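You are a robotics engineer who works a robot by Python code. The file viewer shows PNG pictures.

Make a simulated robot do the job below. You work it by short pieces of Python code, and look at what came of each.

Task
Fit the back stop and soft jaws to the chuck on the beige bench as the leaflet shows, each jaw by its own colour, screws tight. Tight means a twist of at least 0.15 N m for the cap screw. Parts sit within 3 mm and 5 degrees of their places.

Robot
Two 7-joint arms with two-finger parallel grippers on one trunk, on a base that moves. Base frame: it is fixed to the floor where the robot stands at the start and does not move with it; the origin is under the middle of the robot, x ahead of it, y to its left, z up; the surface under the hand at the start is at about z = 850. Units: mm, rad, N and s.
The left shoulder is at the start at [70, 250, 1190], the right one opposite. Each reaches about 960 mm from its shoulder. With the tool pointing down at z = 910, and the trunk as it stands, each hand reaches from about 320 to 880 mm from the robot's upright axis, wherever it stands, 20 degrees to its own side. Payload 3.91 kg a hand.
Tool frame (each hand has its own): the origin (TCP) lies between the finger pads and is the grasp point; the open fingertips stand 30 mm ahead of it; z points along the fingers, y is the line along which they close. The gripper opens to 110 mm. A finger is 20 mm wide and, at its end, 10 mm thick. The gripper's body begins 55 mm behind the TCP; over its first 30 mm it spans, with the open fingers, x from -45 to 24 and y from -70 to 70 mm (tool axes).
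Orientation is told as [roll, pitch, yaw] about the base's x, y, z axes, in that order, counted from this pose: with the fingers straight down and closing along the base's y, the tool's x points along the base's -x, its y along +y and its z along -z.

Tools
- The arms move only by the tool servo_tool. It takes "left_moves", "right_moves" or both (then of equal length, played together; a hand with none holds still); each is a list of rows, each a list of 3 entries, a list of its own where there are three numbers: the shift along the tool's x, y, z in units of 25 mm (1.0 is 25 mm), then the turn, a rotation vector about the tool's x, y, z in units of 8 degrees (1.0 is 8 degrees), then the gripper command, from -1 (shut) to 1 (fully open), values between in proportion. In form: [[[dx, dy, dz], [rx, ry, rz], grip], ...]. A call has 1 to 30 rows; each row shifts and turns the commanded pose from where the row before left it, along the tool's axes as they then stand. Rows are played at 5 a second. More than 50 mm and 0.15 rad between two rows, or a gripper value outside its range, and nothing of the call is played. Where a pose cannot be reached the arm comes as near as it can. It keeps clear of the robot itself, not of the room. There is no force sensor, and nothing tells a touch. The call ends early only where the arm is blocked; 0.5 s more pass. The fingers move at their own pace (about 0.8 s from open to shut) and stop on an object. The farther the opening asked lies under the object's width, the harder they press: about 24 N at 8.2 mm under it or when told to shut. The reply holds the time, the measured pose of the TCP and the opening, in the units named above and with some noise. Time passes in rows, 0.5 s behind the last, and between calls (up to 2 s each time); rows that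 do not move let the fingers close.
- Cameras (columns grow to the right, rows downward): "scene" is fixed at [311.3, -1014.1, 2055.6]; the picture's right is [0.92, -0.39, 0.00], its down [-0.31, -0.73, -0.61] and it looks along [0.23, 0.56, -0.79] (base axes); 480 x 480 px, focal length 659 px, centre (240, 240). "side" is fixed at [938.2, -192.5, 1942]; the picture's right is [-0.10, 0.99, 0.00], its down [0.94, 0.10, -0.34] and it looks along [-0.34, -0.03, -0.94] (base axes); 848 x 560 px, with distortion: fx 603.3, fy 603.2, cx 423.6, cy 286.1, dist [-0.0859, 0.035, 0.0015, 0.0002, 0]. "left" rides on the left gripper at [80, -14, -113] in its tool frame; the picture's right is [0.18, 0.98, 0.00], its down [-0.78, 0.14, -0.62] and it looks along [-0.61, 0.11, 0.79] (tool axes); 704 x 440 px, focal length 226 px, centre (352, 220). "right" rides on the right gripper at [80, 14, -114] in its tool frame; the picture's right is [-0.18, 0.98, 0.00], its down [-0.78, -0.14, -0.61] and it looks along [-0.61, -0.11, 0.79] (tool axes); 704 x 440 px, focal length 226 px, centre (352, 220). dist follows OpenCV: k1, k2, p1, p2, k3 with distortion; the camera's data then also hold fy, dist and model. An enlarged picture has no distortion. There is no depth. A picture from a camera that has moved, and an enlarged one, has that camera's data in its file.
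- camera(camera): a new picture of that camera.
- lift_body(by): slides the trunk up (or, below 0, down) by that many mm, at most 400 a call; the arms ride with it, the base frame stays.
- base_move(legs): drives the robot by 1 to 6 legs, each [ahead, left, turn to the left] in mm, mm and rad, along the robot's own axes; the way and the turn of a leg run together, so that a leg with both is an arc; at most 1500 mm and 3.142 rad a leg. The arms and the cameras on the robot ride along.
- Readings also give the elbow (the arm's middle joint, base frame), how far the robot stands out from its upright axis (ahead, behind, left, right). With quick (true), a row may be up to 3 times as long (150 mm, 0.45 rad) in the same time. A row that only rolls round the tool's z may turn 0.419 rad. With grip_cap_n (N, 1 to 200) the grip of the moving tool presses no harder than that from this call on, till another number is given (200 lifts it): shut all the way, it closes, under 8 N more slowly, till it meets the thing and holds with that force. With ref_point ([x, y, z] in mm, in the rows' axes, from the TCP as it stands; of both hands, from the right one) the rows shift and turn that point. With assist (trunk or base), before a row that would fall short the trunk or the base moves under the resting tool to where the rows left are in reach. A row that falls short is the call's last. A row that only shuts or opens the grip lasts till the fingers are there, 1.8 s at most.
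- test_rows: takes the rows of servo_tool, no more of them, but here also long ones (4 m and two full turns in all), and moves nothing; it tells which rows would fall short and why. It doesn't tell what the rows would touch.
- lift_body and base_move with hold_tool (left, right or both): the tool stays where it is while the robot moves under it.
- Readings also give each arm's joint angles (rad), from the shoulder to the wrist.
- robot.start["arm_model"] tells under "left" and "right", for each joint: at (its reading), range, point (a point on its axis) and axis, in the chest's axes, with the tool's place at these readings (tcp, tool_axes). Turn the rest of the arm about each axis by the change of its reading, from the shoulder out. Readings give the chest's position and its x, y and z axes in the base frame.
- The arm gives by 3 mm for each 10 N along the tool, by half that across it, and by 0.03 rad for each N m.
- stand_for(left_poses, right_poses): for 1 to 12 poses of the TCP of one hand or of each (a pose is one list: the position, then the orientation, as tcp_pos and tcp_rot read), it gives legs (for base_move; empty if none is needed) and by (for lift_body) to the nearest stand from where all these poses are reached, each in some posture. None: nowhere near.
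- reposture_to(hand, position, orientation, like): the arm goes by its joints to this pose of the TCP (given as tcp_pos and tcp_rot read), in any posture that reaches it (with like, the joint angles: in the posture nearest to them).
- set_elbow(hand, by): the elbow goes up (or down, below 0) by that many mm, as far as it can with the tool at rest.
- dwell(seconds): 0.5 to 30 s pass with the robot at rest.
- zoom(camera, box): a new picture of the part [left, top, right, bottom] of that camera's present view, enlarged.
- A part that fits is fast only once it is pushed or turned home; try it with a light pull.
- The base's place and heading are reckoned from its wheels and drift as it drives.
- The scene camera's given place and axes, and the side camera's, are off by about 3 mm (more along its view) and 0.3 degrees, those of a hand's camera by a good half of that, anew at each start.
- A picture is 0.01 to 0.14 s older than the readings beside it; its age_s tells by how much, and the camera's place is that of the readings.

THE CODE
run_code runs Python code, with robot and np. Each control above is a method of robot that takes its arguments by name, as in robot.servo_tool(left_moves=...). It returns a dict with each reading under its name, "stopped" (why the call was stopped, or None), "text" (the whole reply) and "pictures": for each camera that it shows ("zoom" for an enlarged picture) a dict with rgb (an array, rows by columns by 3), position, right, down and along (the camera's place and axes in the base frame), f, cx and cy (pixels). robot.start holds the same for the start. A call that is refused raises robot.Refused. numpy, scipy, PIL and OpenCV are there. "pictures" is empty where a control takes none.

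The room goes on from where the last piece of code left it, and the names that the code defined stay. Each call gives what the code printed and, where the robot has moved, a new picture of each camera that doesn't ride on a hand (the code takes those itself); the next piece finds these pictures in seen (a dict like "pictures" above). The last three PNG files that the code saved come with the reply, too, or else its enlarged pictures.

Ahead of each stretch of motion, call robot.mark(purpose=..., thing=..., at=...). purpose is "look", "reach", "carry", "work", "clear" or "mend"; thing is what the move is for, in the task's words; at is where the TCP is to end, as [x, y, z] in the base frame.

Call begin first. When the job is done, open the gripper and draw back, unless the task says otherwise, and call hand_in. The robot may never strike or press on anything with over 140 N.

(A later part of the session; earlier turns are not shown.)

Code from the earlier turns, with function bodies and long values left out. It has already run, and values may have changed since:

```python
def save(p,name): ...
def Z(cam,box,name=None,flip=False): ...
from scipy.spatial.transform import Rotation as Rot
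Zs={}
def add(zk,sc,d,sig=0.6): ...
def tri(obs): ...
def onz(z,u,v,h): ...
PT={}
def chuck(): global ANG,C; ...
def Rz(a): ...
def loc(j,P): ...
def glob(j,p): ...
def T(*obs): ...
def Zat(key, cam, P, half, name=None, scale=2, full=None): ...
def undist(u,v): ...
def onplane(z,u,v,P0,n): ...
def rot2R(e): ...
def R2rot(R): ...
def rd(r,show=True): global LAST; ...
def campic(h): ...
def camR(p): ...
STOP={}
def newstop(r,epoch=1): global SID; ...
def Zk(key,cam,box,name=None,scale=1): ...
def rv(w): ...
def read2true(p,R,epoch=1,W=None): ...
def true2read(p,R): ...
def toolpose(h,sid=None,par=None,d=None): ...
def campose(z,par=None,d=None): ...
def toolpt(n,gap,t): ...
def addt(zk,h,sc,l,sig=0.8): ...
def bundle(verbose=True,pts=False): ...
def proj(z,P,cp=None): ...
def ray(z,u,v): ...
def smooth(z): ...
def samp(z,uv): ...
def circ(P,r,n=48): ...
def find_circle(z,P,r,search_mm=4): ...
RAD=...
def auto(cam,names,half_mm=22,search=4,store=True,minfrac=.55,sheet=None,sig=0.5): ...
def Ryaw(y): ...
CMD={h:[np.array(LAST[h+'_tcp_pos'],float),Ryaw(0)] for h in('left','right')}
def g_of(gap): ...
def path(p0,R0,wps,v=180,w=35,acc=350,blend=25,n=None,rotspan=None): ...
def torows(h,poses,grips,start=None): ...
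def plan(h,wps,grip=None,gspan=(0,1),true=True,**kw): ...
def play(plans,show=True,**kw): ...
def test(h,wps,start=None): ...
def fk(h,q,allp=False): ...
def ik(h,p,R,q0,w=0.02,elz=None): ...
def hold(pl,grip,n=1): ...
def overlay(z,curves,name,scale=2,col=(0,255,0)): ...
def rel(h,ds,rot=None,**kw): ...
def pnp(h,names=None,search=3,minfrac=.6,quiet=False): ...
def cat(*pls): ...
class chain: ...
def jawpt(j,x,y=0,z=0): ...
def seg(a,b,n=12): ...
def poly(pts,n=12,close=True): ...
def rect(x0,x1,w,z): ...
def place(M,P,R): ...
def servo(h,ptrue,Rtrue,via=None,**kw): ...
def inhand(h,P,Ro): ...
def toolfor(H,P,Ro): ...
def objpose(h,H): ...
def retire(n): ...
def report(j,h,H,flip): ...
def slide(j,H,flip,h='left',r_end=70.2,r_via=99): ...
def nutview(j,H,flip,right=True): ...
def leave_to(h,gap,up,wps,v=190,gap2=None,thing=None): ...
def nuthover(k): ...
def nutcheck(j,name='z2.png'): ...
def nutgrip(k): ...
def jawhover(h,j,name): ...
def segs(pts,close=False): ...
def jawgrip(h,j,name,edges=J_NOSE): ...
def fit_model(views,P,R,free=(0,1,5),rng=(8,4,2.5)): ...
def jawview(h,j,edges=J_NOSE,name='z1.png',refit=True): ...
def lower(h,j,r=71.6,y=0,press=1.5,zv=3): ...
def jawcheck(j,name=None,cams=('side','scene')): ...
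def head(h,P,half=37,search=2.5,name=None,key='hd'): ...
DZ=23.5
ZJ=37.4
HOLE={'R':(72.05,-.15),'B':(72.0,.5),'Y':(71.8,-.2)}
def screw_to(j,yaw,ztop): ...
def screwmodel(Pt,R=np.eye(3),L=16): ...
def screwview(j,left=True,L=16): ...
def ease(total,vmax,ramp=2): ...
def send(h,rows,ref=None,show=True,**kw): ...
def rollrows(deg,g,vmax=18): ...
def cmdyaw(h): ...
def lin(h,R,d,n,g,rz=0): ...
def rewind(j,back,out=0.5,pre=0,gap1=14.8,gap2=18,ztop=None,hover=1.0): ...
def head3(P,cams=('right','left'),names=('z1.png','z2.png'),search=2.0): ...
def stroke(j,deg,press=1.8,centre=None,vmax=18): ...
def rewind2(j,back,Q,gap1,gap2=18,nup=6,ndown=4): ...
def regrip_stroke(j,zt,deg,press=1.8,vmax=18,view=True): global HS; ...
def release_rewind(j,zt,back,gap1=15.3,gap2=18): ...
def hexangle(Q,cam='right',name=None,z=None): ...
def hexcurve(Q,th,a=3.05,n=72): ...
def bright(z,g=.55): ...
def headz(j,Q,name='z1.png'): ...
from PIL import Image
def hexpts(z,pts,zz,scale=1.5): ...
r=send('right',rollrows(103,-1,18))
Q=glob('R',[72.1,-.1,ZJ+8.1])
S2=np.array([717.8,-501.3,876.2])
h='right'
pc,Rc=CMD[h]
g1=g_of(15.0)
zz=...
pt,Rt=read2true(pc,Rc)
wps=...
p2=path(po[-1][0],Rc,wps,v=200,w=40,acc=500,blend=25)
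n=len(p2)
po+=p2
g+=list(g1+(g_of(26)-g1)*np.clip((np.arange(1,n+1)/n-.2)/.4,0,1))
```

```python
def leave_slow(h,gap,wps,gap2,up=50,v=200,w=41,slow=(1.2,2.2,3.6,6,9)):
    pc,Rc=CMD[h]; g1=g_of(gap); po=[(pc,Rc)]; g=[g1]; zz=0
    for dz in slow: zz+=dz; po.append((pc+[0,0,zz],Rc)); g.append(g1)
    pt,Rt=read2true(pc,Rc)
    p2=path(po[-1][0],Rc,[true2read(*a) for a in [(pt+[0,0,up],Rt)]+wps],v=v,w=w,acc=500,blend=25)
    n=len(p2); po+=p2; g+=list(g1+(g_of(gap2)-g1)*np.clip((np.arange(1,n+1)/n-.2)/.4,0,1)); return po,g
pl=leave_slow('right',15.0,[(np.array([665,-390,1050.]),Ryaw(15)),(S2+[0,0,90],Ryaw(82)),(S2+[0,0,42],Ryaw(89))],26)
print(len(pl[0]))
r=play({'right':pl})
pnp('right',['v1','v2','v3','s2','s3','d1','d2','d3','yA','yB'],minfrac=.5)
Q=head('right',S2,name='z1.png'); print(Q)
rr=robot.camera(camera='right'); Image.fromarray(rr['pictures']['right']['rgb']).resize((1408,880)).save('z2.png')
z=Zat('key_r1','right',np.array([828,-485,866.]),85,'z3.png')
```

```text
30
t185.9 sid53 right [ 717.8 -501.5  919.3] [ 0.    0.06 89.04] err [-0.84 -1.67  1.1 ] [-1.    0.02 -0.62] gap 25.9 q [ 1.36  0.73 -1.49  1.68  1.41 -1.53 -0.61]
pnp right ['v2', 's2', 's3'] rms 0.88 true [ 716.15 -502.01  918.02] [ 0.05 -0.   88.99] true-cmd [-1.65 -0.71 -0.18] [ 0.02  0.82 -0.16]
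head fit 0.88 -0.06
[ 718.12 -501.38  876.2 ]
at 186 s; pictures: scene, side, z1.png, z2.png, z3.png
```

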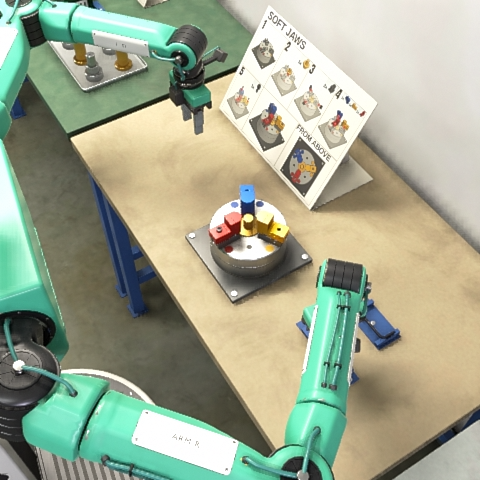

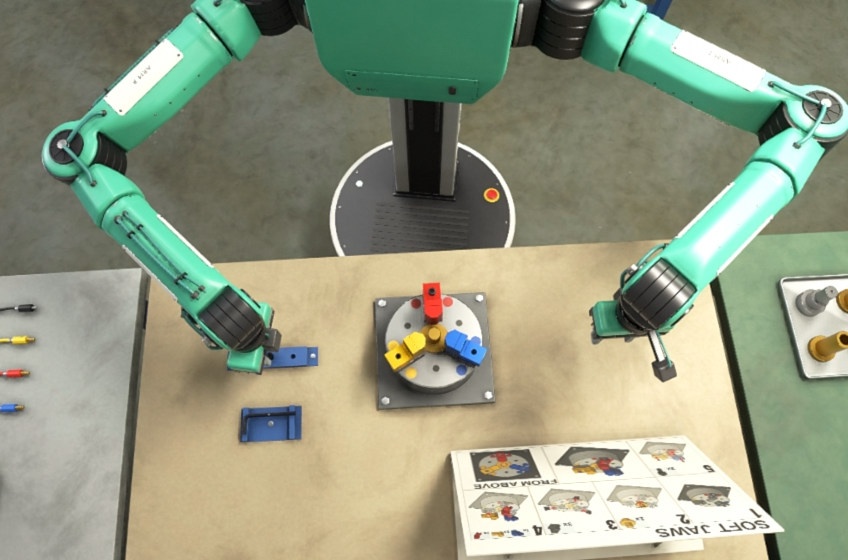

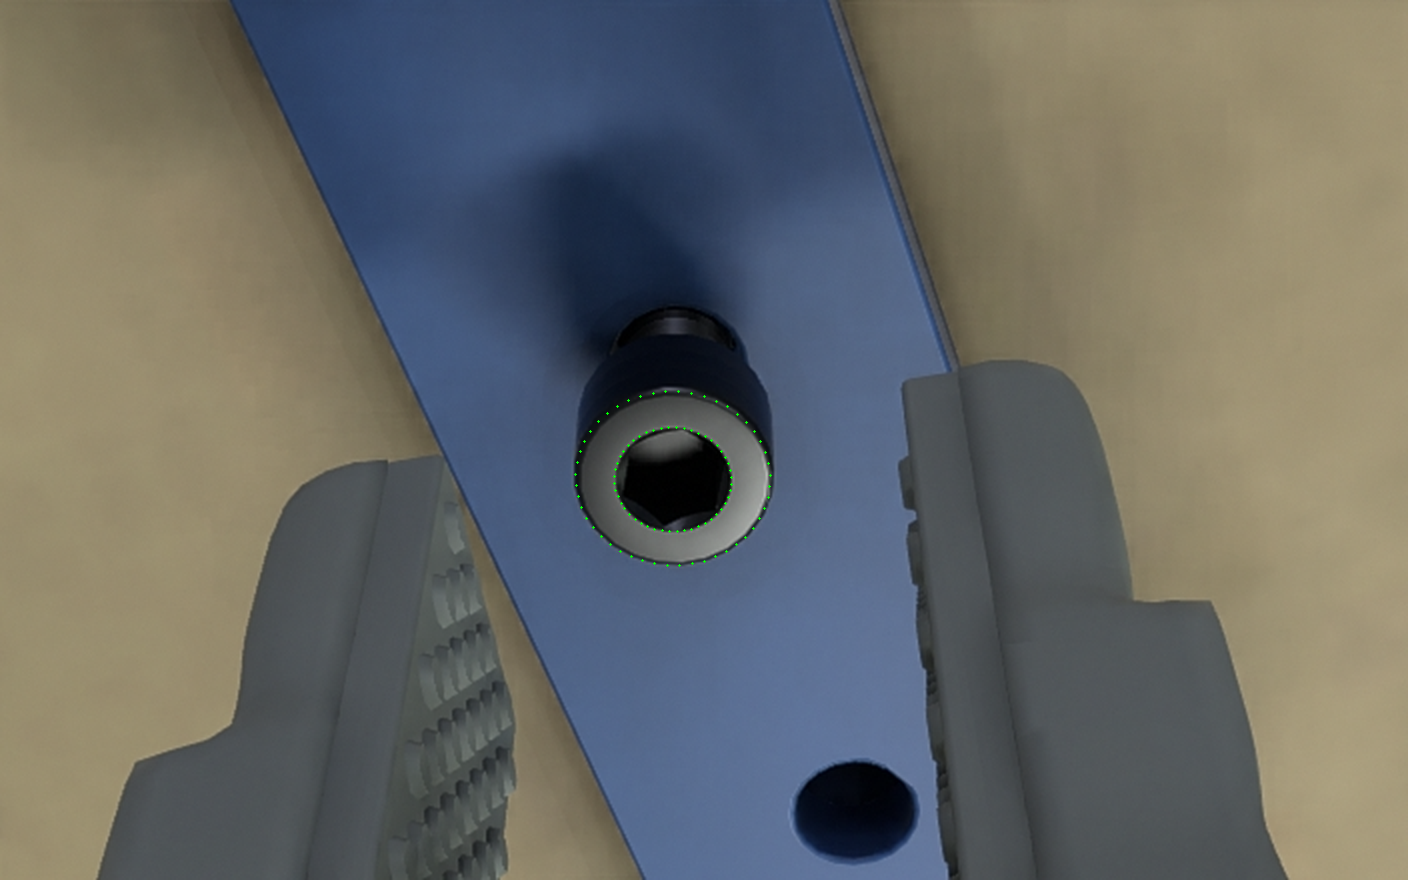

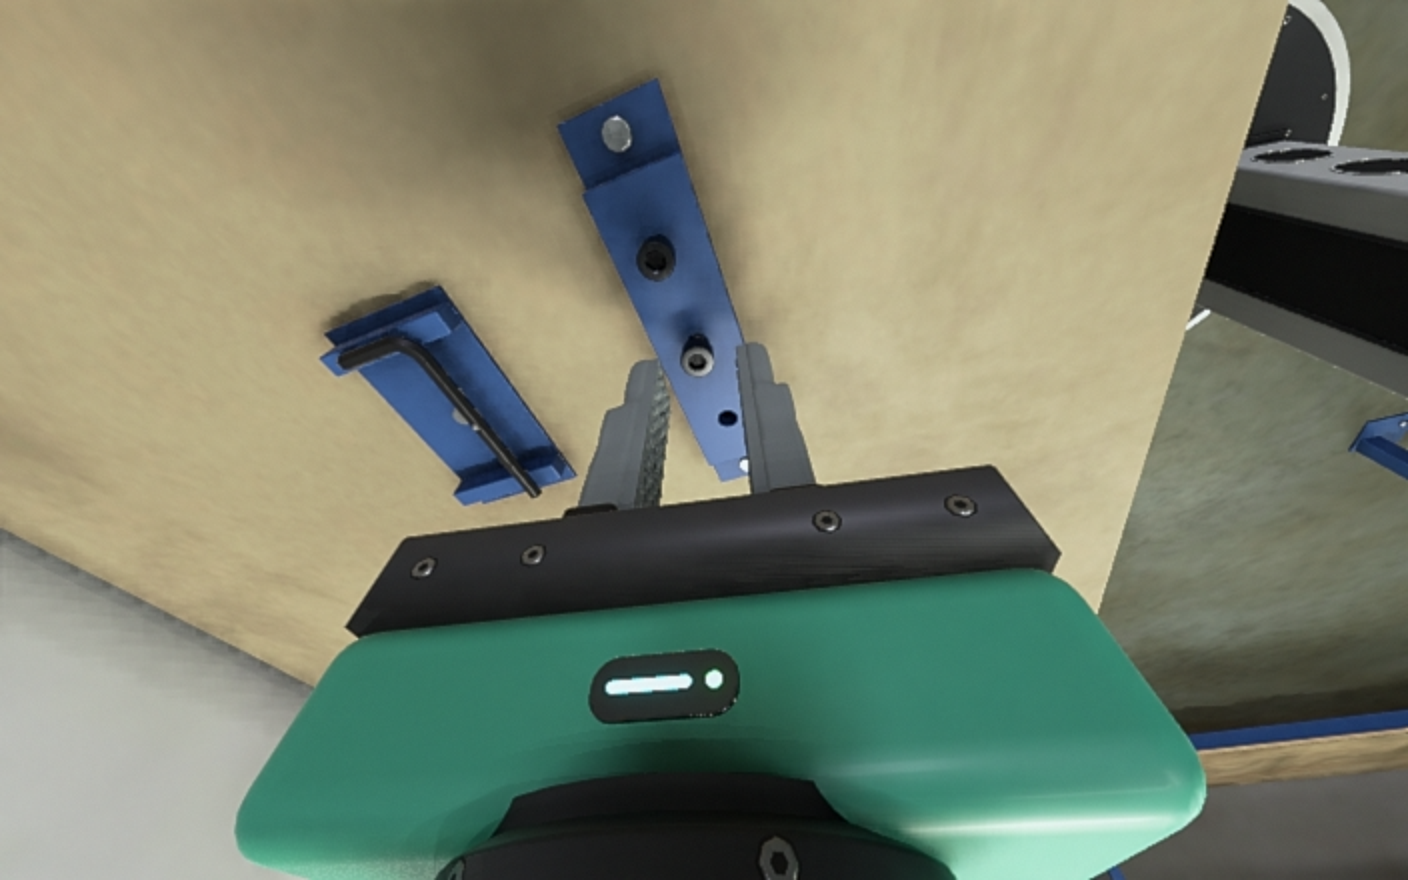

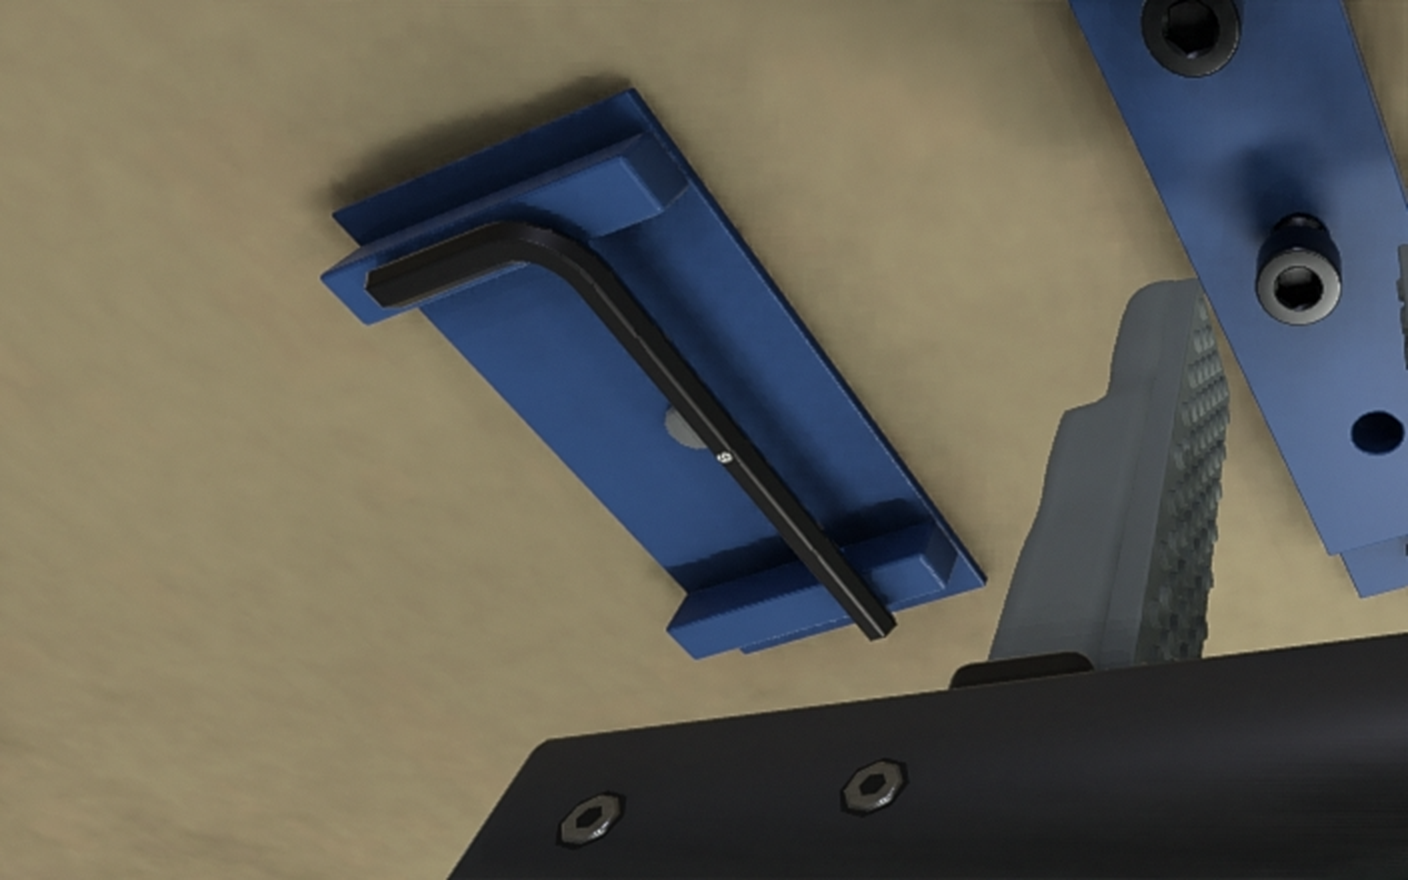

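```python
Zat('rs53','side',glob('R',[72,0,ZJ+8]),14,'z2.png')
robot.mark(purpose='reach',thing='second cap screw',at=(Q+[0,0,DZ]).tolist())
r=play({'right':hold(servo('right',Q+[0,0,DZ],Ryaw(89),via=[Q+[0,0,DZ+10]],v=80),-1)})
RAD.pop('s2',None)
p,R=pnp('right',['v1','v2','v3','s3'],minfrac=.5)
Q2=head('right',S2,name='z1.png'); HS=R.T@(Q2-p); print(Q2,HS)
pb,Rb=screw_to('B',240,28.5)
test('right',[(p+[0,0,50],R),(np.array([710,-350,1055.]),Ryaw(160)),(pb+[0,0,30],Rb),(pb,Rb)])
```

```text
t187.3 sid54 right [ 719.3 -502.1  900.6] [ 0.11  0.11 89.04] err [-1.31 -2.9   0.72] [-1.95  2.85 -0.79] gap 12.5 q [ 1.33  0.72 -1.5   1.66  1.38 -1.51 -0.62]
pnp right ['s3'] rms 0.03 true [ 718.18 -501.91  900.82] [ 0.12  0.11 88.96] true-cmd [-1.59 -1.24  0.94] [-1.89  2.88 -0.81]
head fit 0.96 -0.04
[ 718.35 -500.99  876.2 ] [-0.97 -0.2  24.62]
every row is in reach
at 187 s; pictures: scene, side, z2.png, z1.png
```

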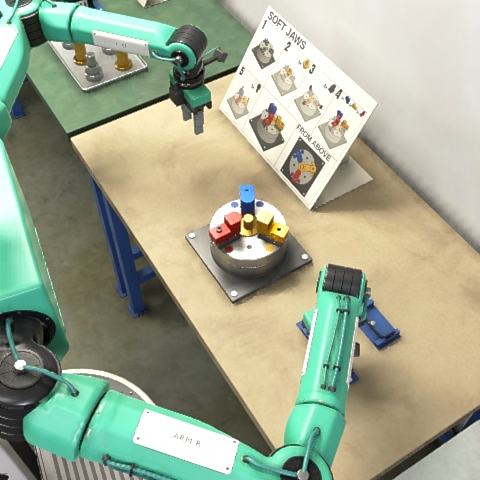

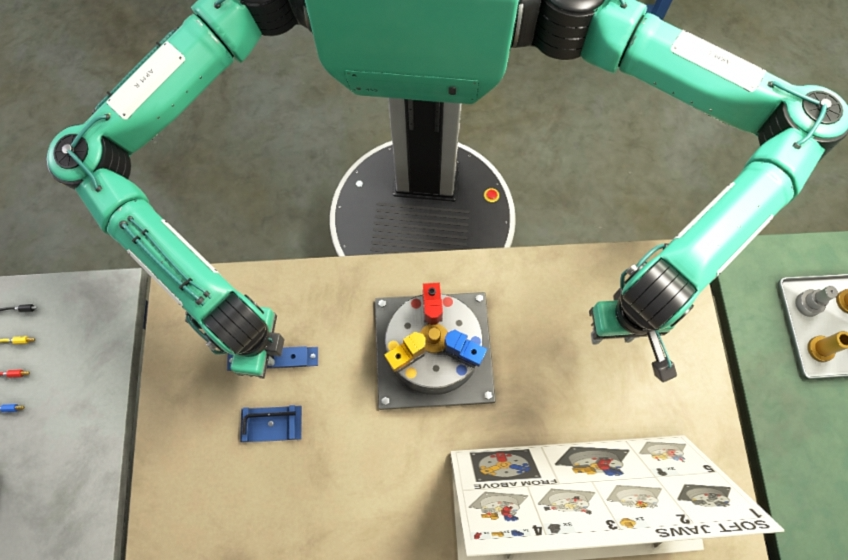

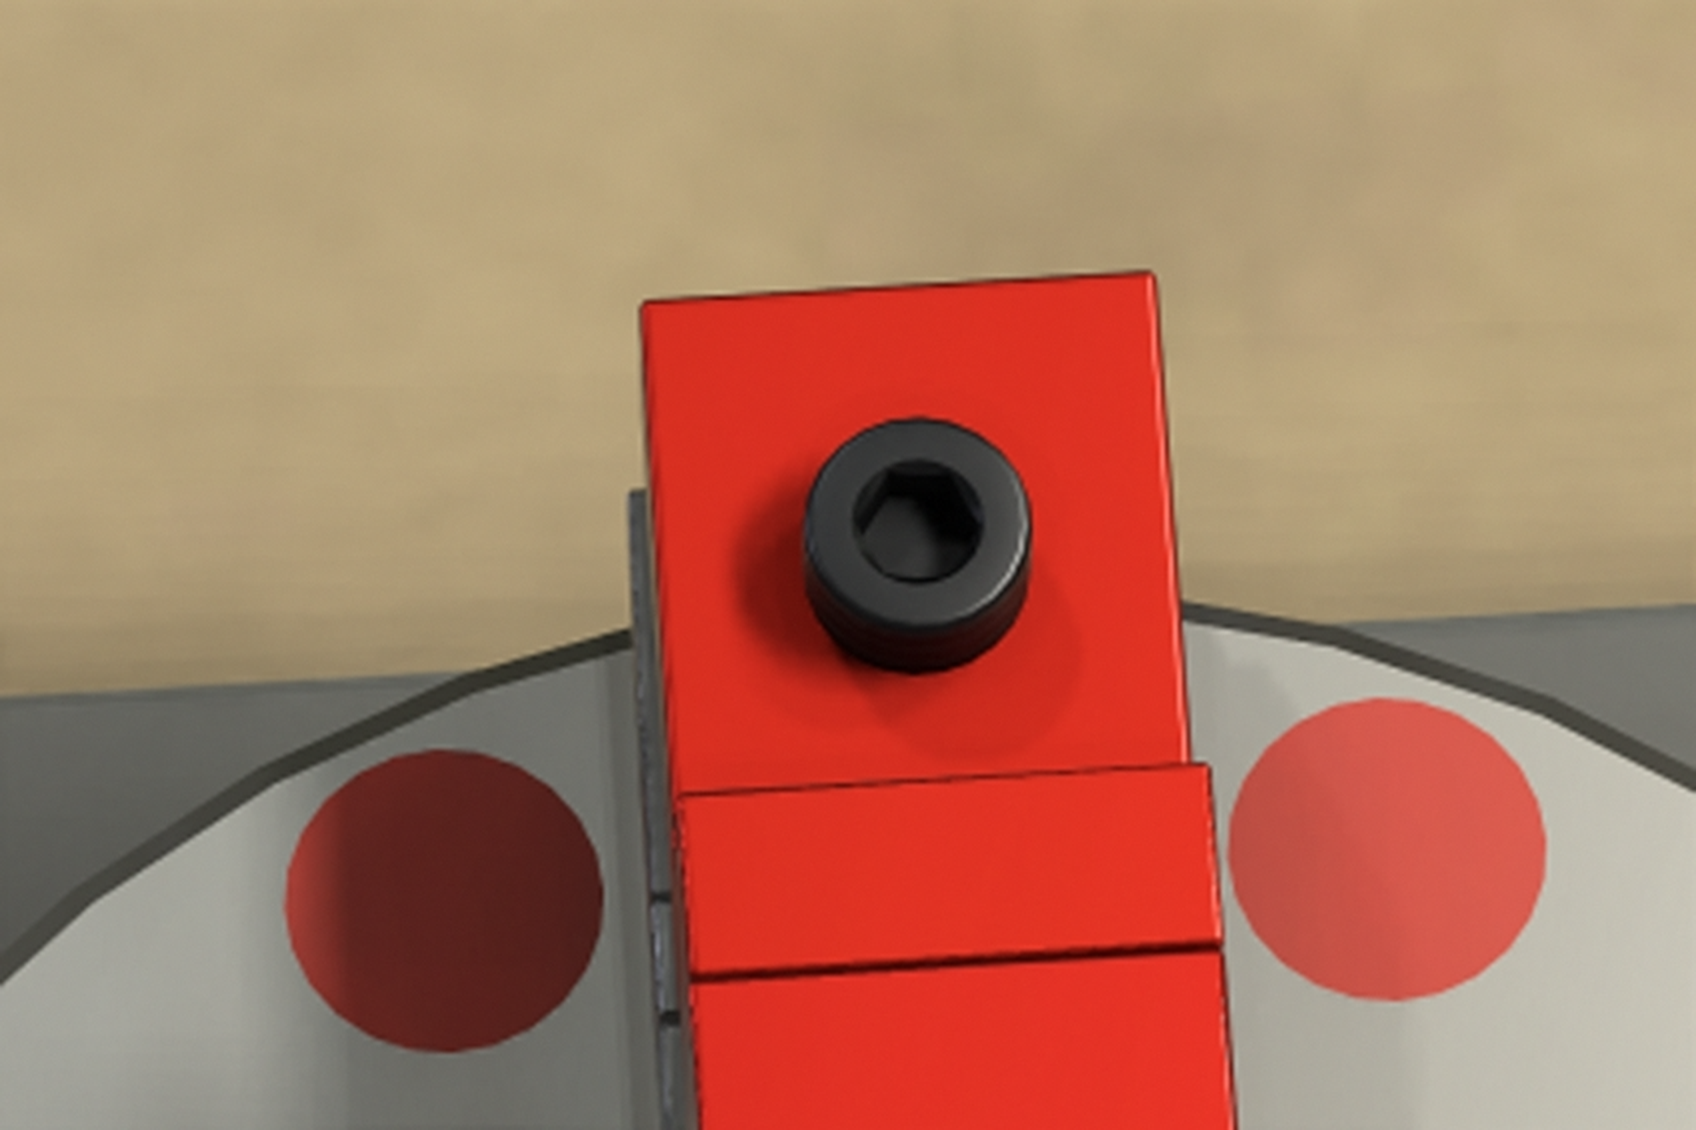

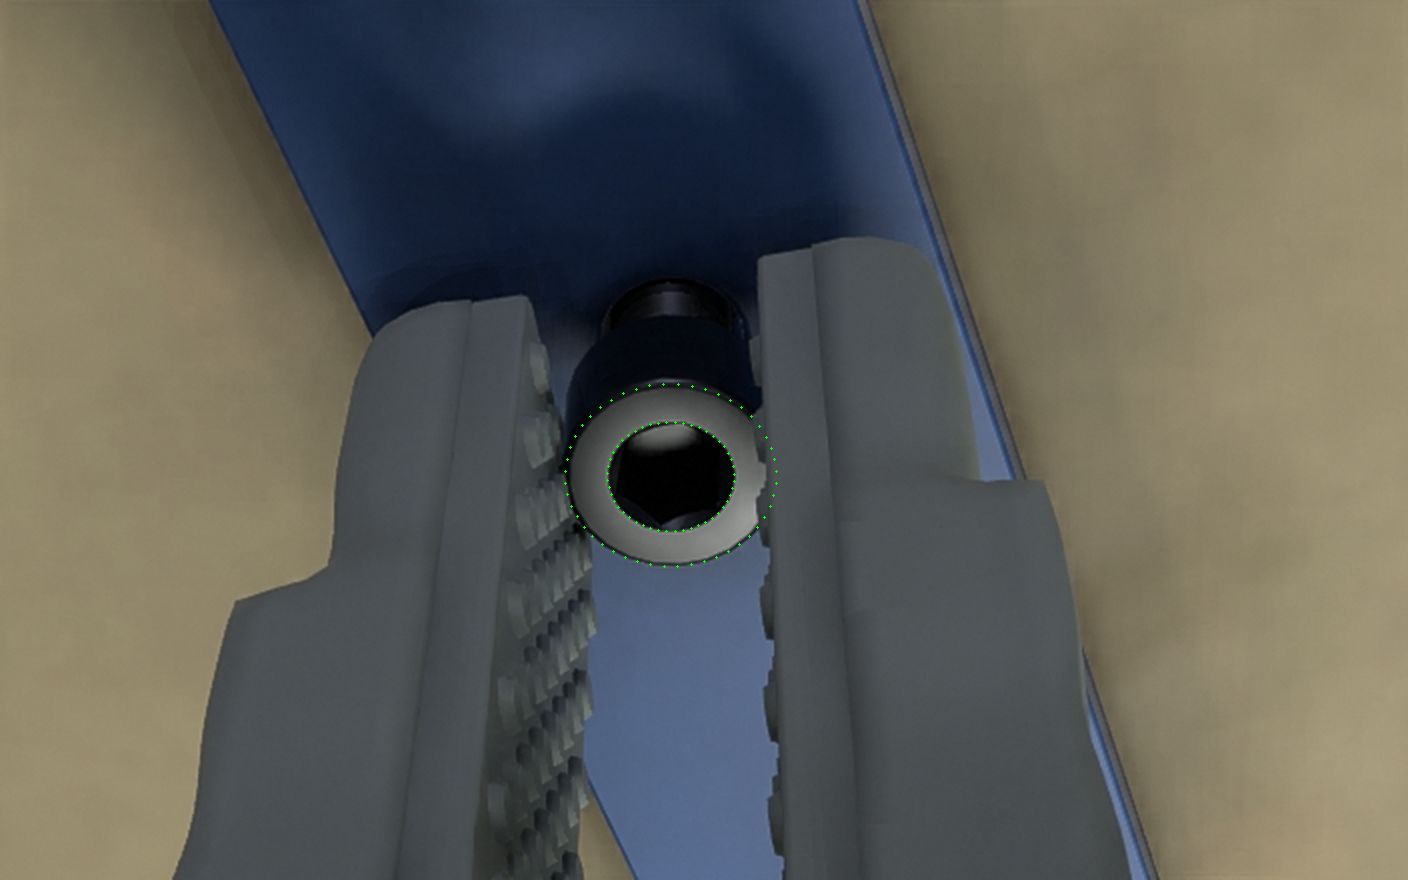

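```python
o,_=campose(Zs['hd']); ray_t=R.T@(Q2-o); ot=R.T@(o-p)
HS=ot+ray_t*(23.6-ot[2])/ray_t[2]; print(HS)
pb,Rb=screw_to('B',240,28.5)
robot.mark(purpose='carry',thing='second cap screw to the blue jaw',at=pb.tolist())
pc,Rc=read2true(*CMD['right'])
pl=plan('right',[(pc+[0,0,45],Rc),(np.array([712,-400,1058.]),Ryaw(140)),(np.array([700,-190,1058.]),Ryaw(222)),(pb+[0,0,28],Ryaw(238)),(pb,Rb)],v=200,w=41,acc=350,blend=20)
print(len(pl[0])); print(np.array([np.r_[a[0],np.degrees(R2rot(a[1])[2])] for a in pl[0]])[-14:])
r=play({'right':pl})
Pt=screwview('B',L=14.5)
```

```text
[-0.36 -0.09 23.6 ]
23
[[ 711.29 -374.11 1058.    149.61]
 [ 710.07 -353.24 1058.    157.76]
 [ 708.85 -332.38 1058.    165.91]
 [ 707.63 -311.52 1058.    174.06]
 [ 706.41 -290.65 1058.   -177.8 ]
 [ 705.19 -269.79 1058.   -169.65]
 [ 703.97 -248.93 1058.   -161.5 ]
 [ 702.75 -228.06 1058.   -153.36]
 [ 701.54 -207.2  1058.   -145.21]
 [ 700.28 -185.2  1057.11 -137.06]
 [ 698.91 -159.12 1053.03 -128.91]
 [ 697.91 -139.92 1044.03 -122.62]
 [ 697.72 -136.3  1028.08 -120.42]
 [ 697.72 -136.3  1021.17 -119.93]]
t192.4 sid55 right [ 697.4 -136.6 1021.1] [   0.11    0.11 -120.09] err [-0.32 -0.3  -0.07] [ 0.73 -2.73 -2.89] gap 12.4 q [ 1.54 -0.07 -1.48  1.24  1.51 -1.65 -2.89]
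pnp right ['yB', 'bA', 'bB', 'd3'] rms 0.13 true [ 697.21 -138.61 1021.31] [   0.1     0.13 -120.14] true-cmd [-0.14 -0.87  0.14] [ 0.99 -2.65 -2.41]
head top in jaw frame [71.19  0.27 28.64] axis [-0.  0.  1.]
at 192 s; pictures: scene, side, z1.png, z2.png
```

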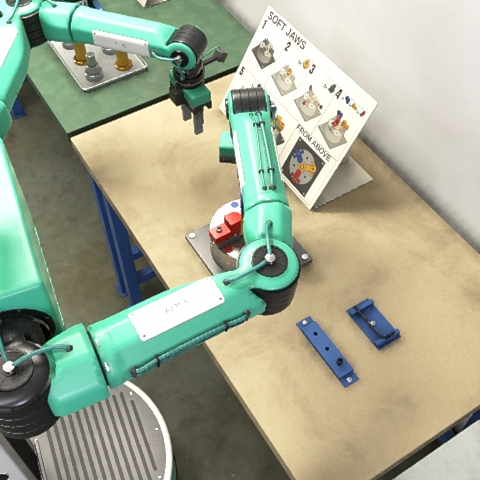

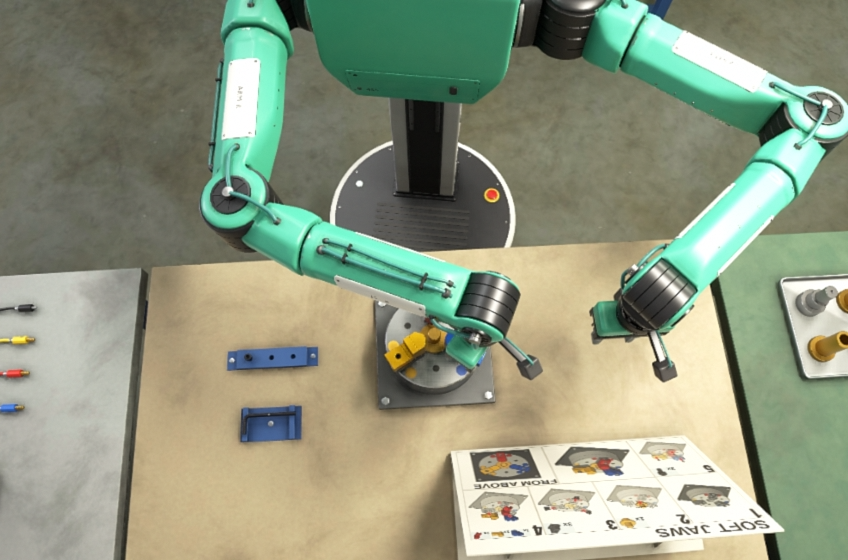

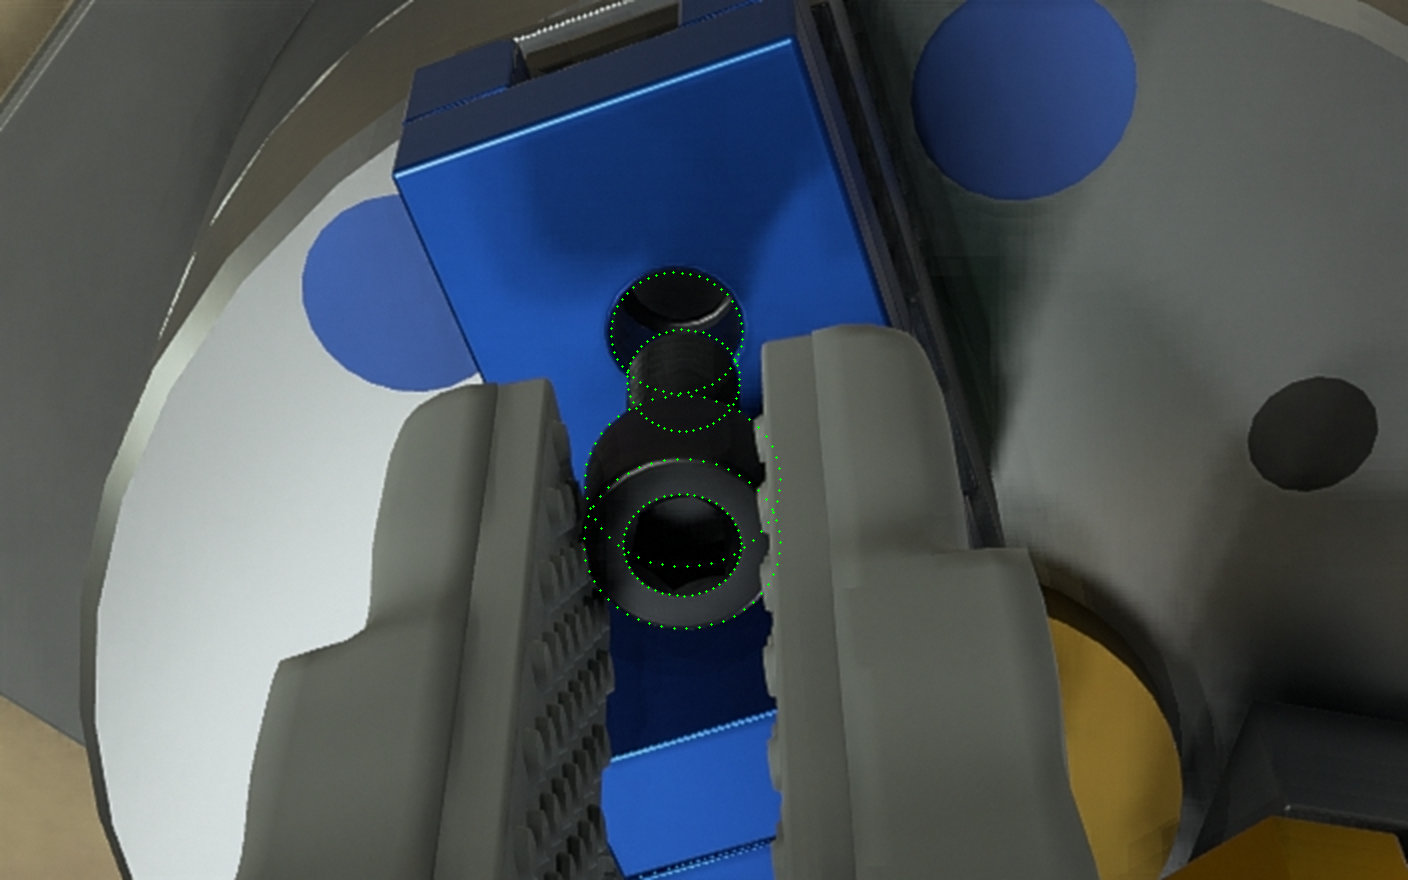

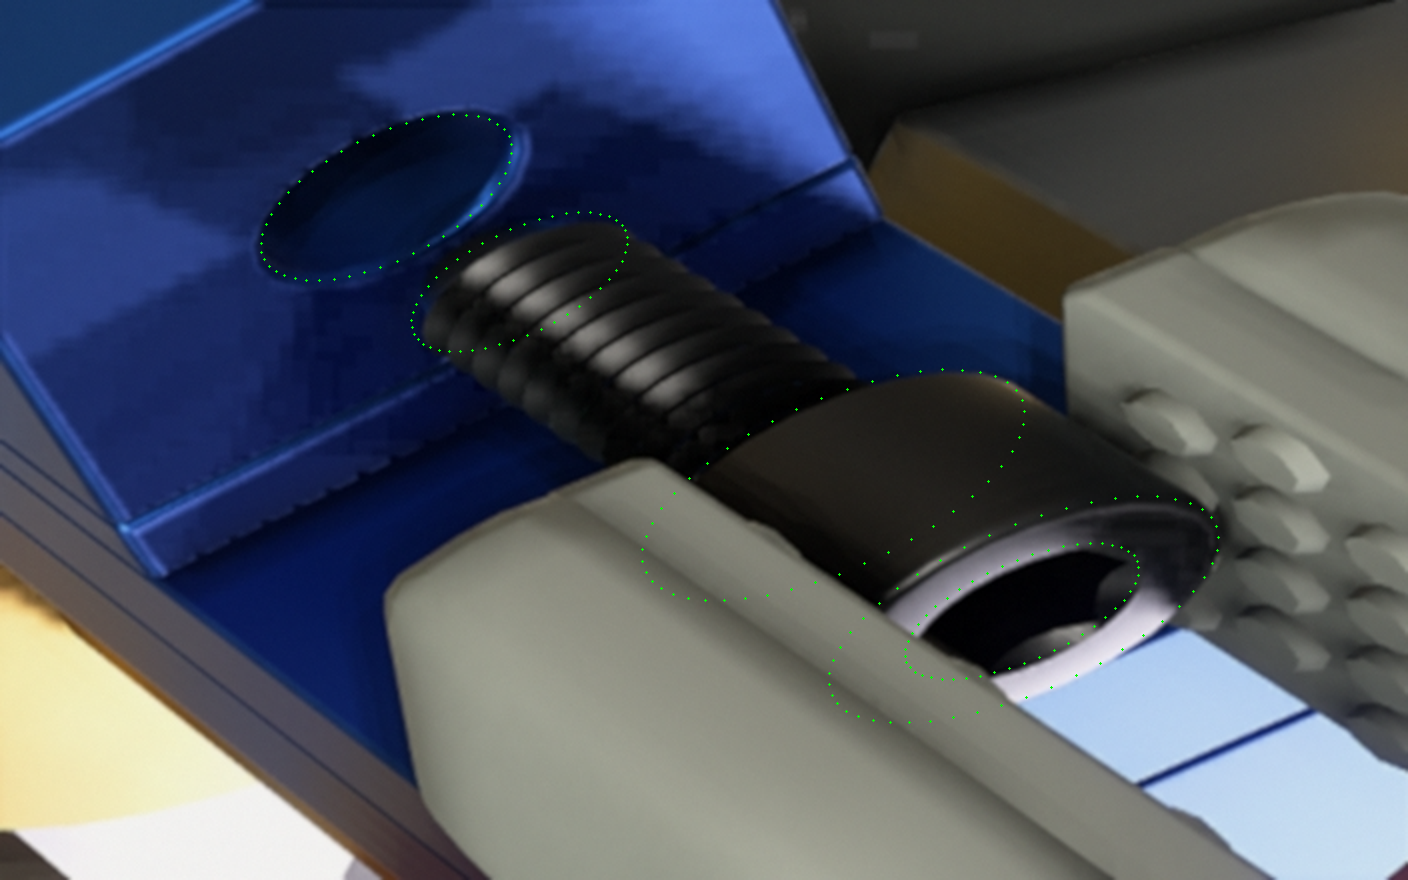

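```python
HOLE['B']=(72.1,0.45)
pb,Rb=screw_to('B',240,10.3); pv,_=screw_to('B',240,25)
robot.mark(purpose='carry',thing='second cap screw into the blue jaw',at=pb.tolist())
r=play({'right':servo('right',pb,Rb,via=[pv],v=25,blend=2)})
Pt=screwview('B',L=14.5); th=hexangle(Pt)
```

```text
t193.7 sid56 right [ 697.1 -137.5 1004.8] [   0.11    0.06 -119.69] err [-0.84 -2.14  1.96] [ 0.87 -4.88  1.71] gap 12.4 q [ 1.52 -0.07 -1.49  1.23  1.49 -1.63 -2.9 ]
pnp right ['yB', 'bA', 'bB', 'd3'] rms 0.20 true [ 696.95 -138.03 1004.81] [   0.13    0.04 -119.81] true-cmd [-0.61 -1.23  1.98] [ 0.56 -4.92  0.95]
head top in jaw frame [71.6   0.71 12.14] axis [-0.  0.  1.]
hex 39.6 argmax 39 contrast 13.4 rel. to hand 39.4
at 194 s; pictures: scene, side, z1.png, z2.png
```

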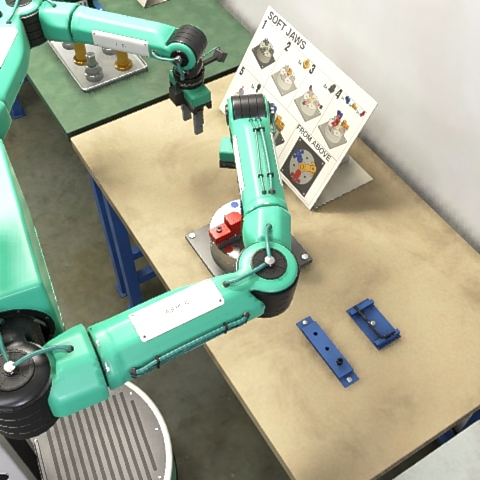

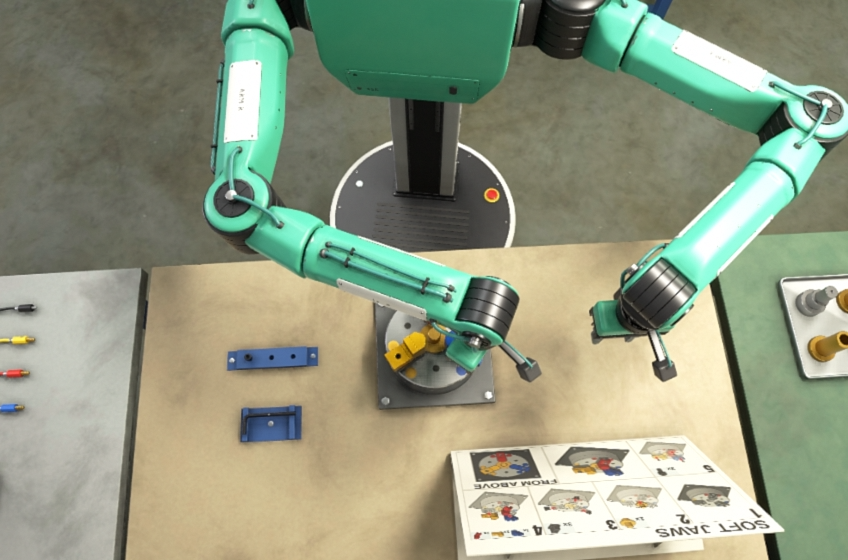

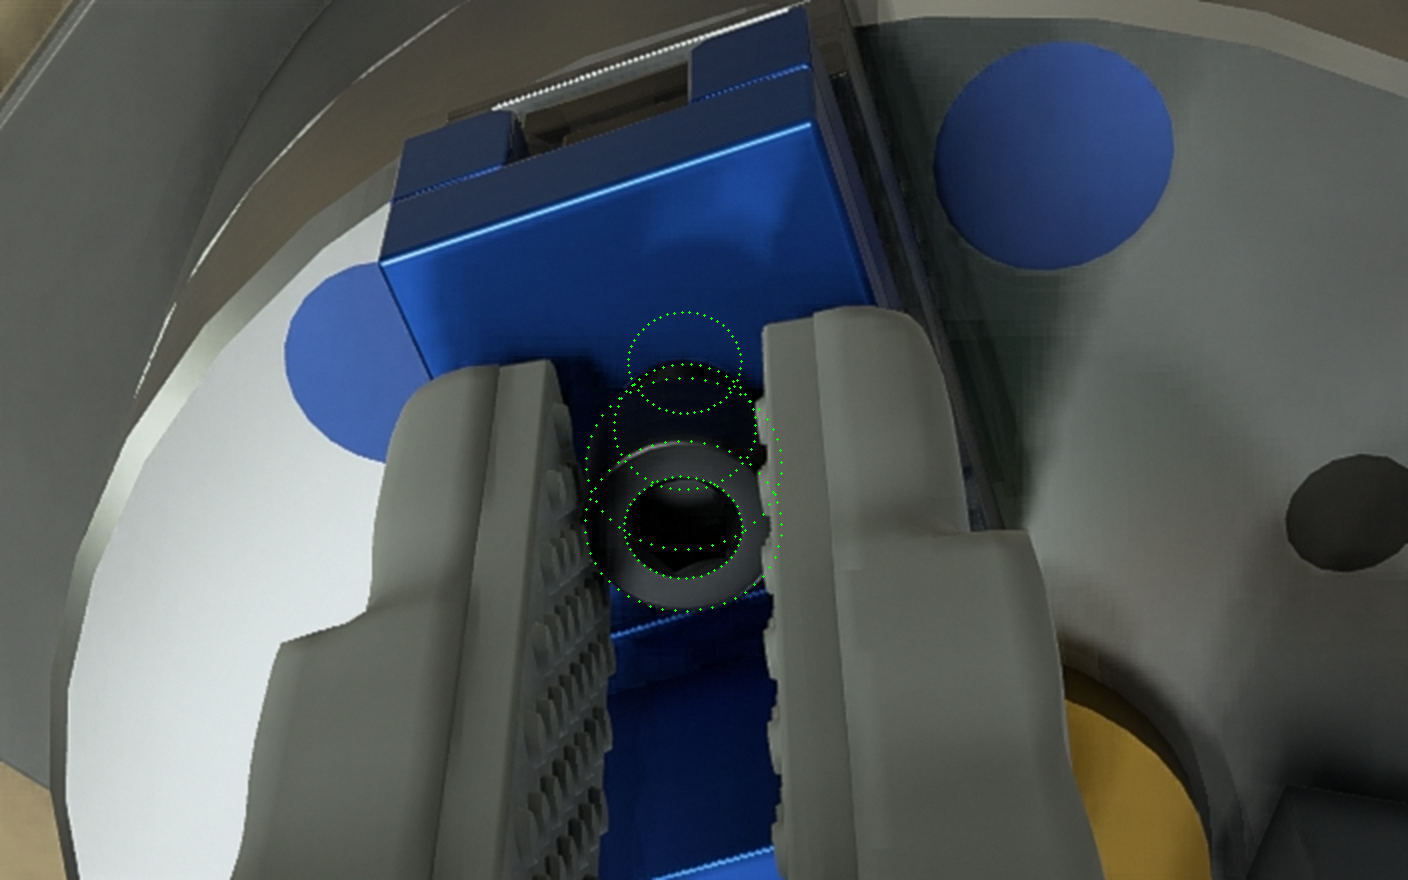

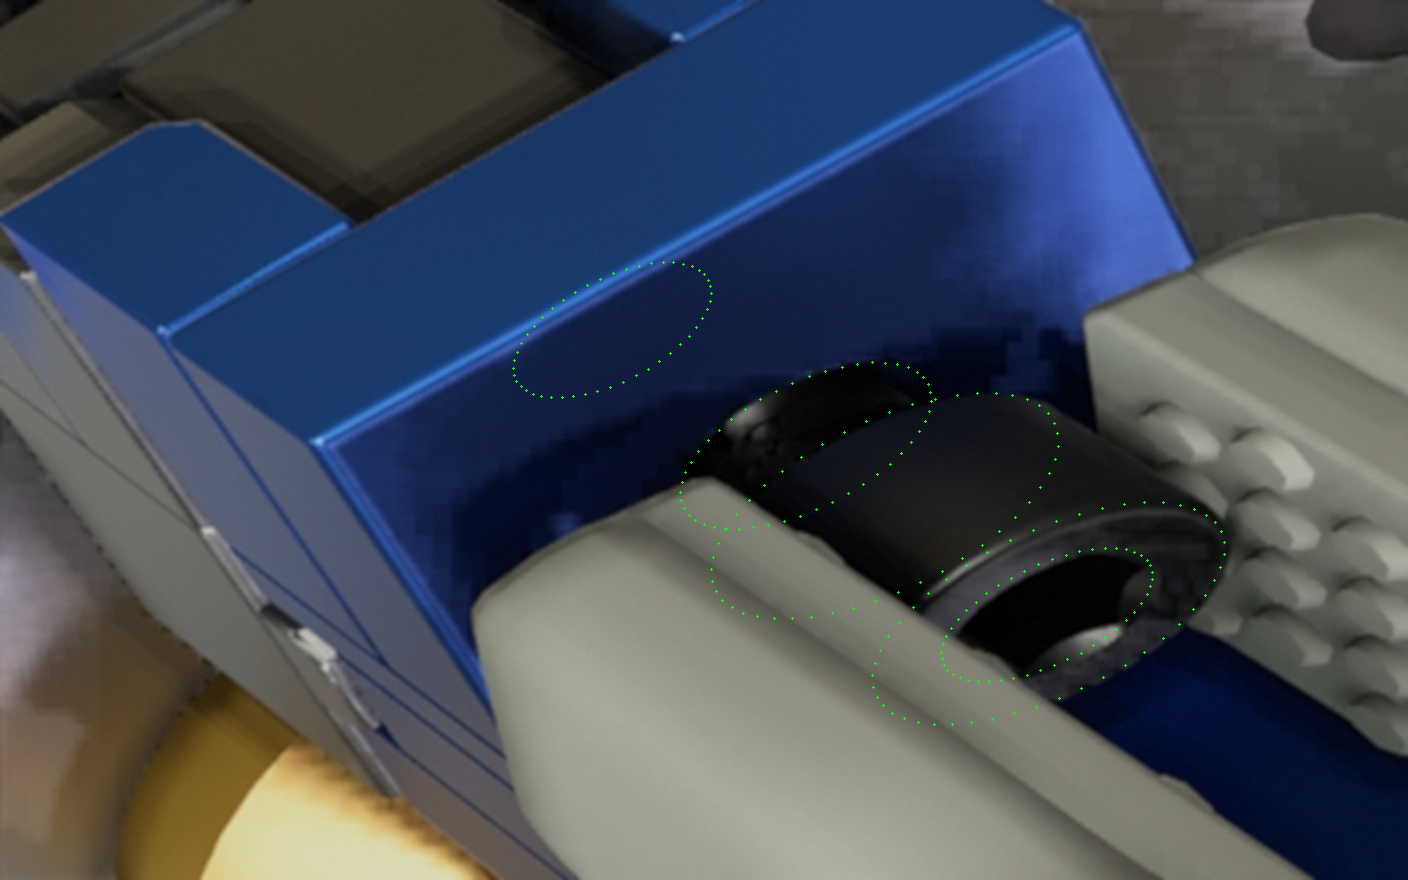

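```python
robot.mark(purpose='work',thing='cap screw of the blue jaw',at=(pb+[0,0,0.5]).tolist())
r=stroke('B',338,press=0.5,vmax=20)
Pt=screwview('B',L=14.5); th=hexangle(Pt)
Q=head('right',Pt); Qz=headz('B',Q,'z3.png')
```

```text
t198.3 sid57 right [ 696.7 -138.1 1004.4] [ -0.06   0.   -97.8 ] err [-1.12 -2.82  2.06] [ 1.13 -1.66 -0.27] gap 12.4 q [ 1.38 -0.1  -1.28  1.23  1.27 -1.79  2.97]
pnp right ['rB', 'yB', 'bA', 'bB', 'd2', 'd3'] rms 0.35 true [ 697.36 -137.77 1003.62] [  0.    -0.01 -97.83] true-cmd [-0.09 -1.05  1.28] [ 0.88 -2.65  0.53]
head top in jaw frame [71.95  0.33 10.95] axis [0. 0. 1.]
hex 4.1 argmax 5 contrast 12.7 rel. to hand 41.9
head fit 0.54 -0.02
head [72.16  0.33 11.45]
at 198 s; pictures: scene, side, z1.png, z2.png, z3.png
```

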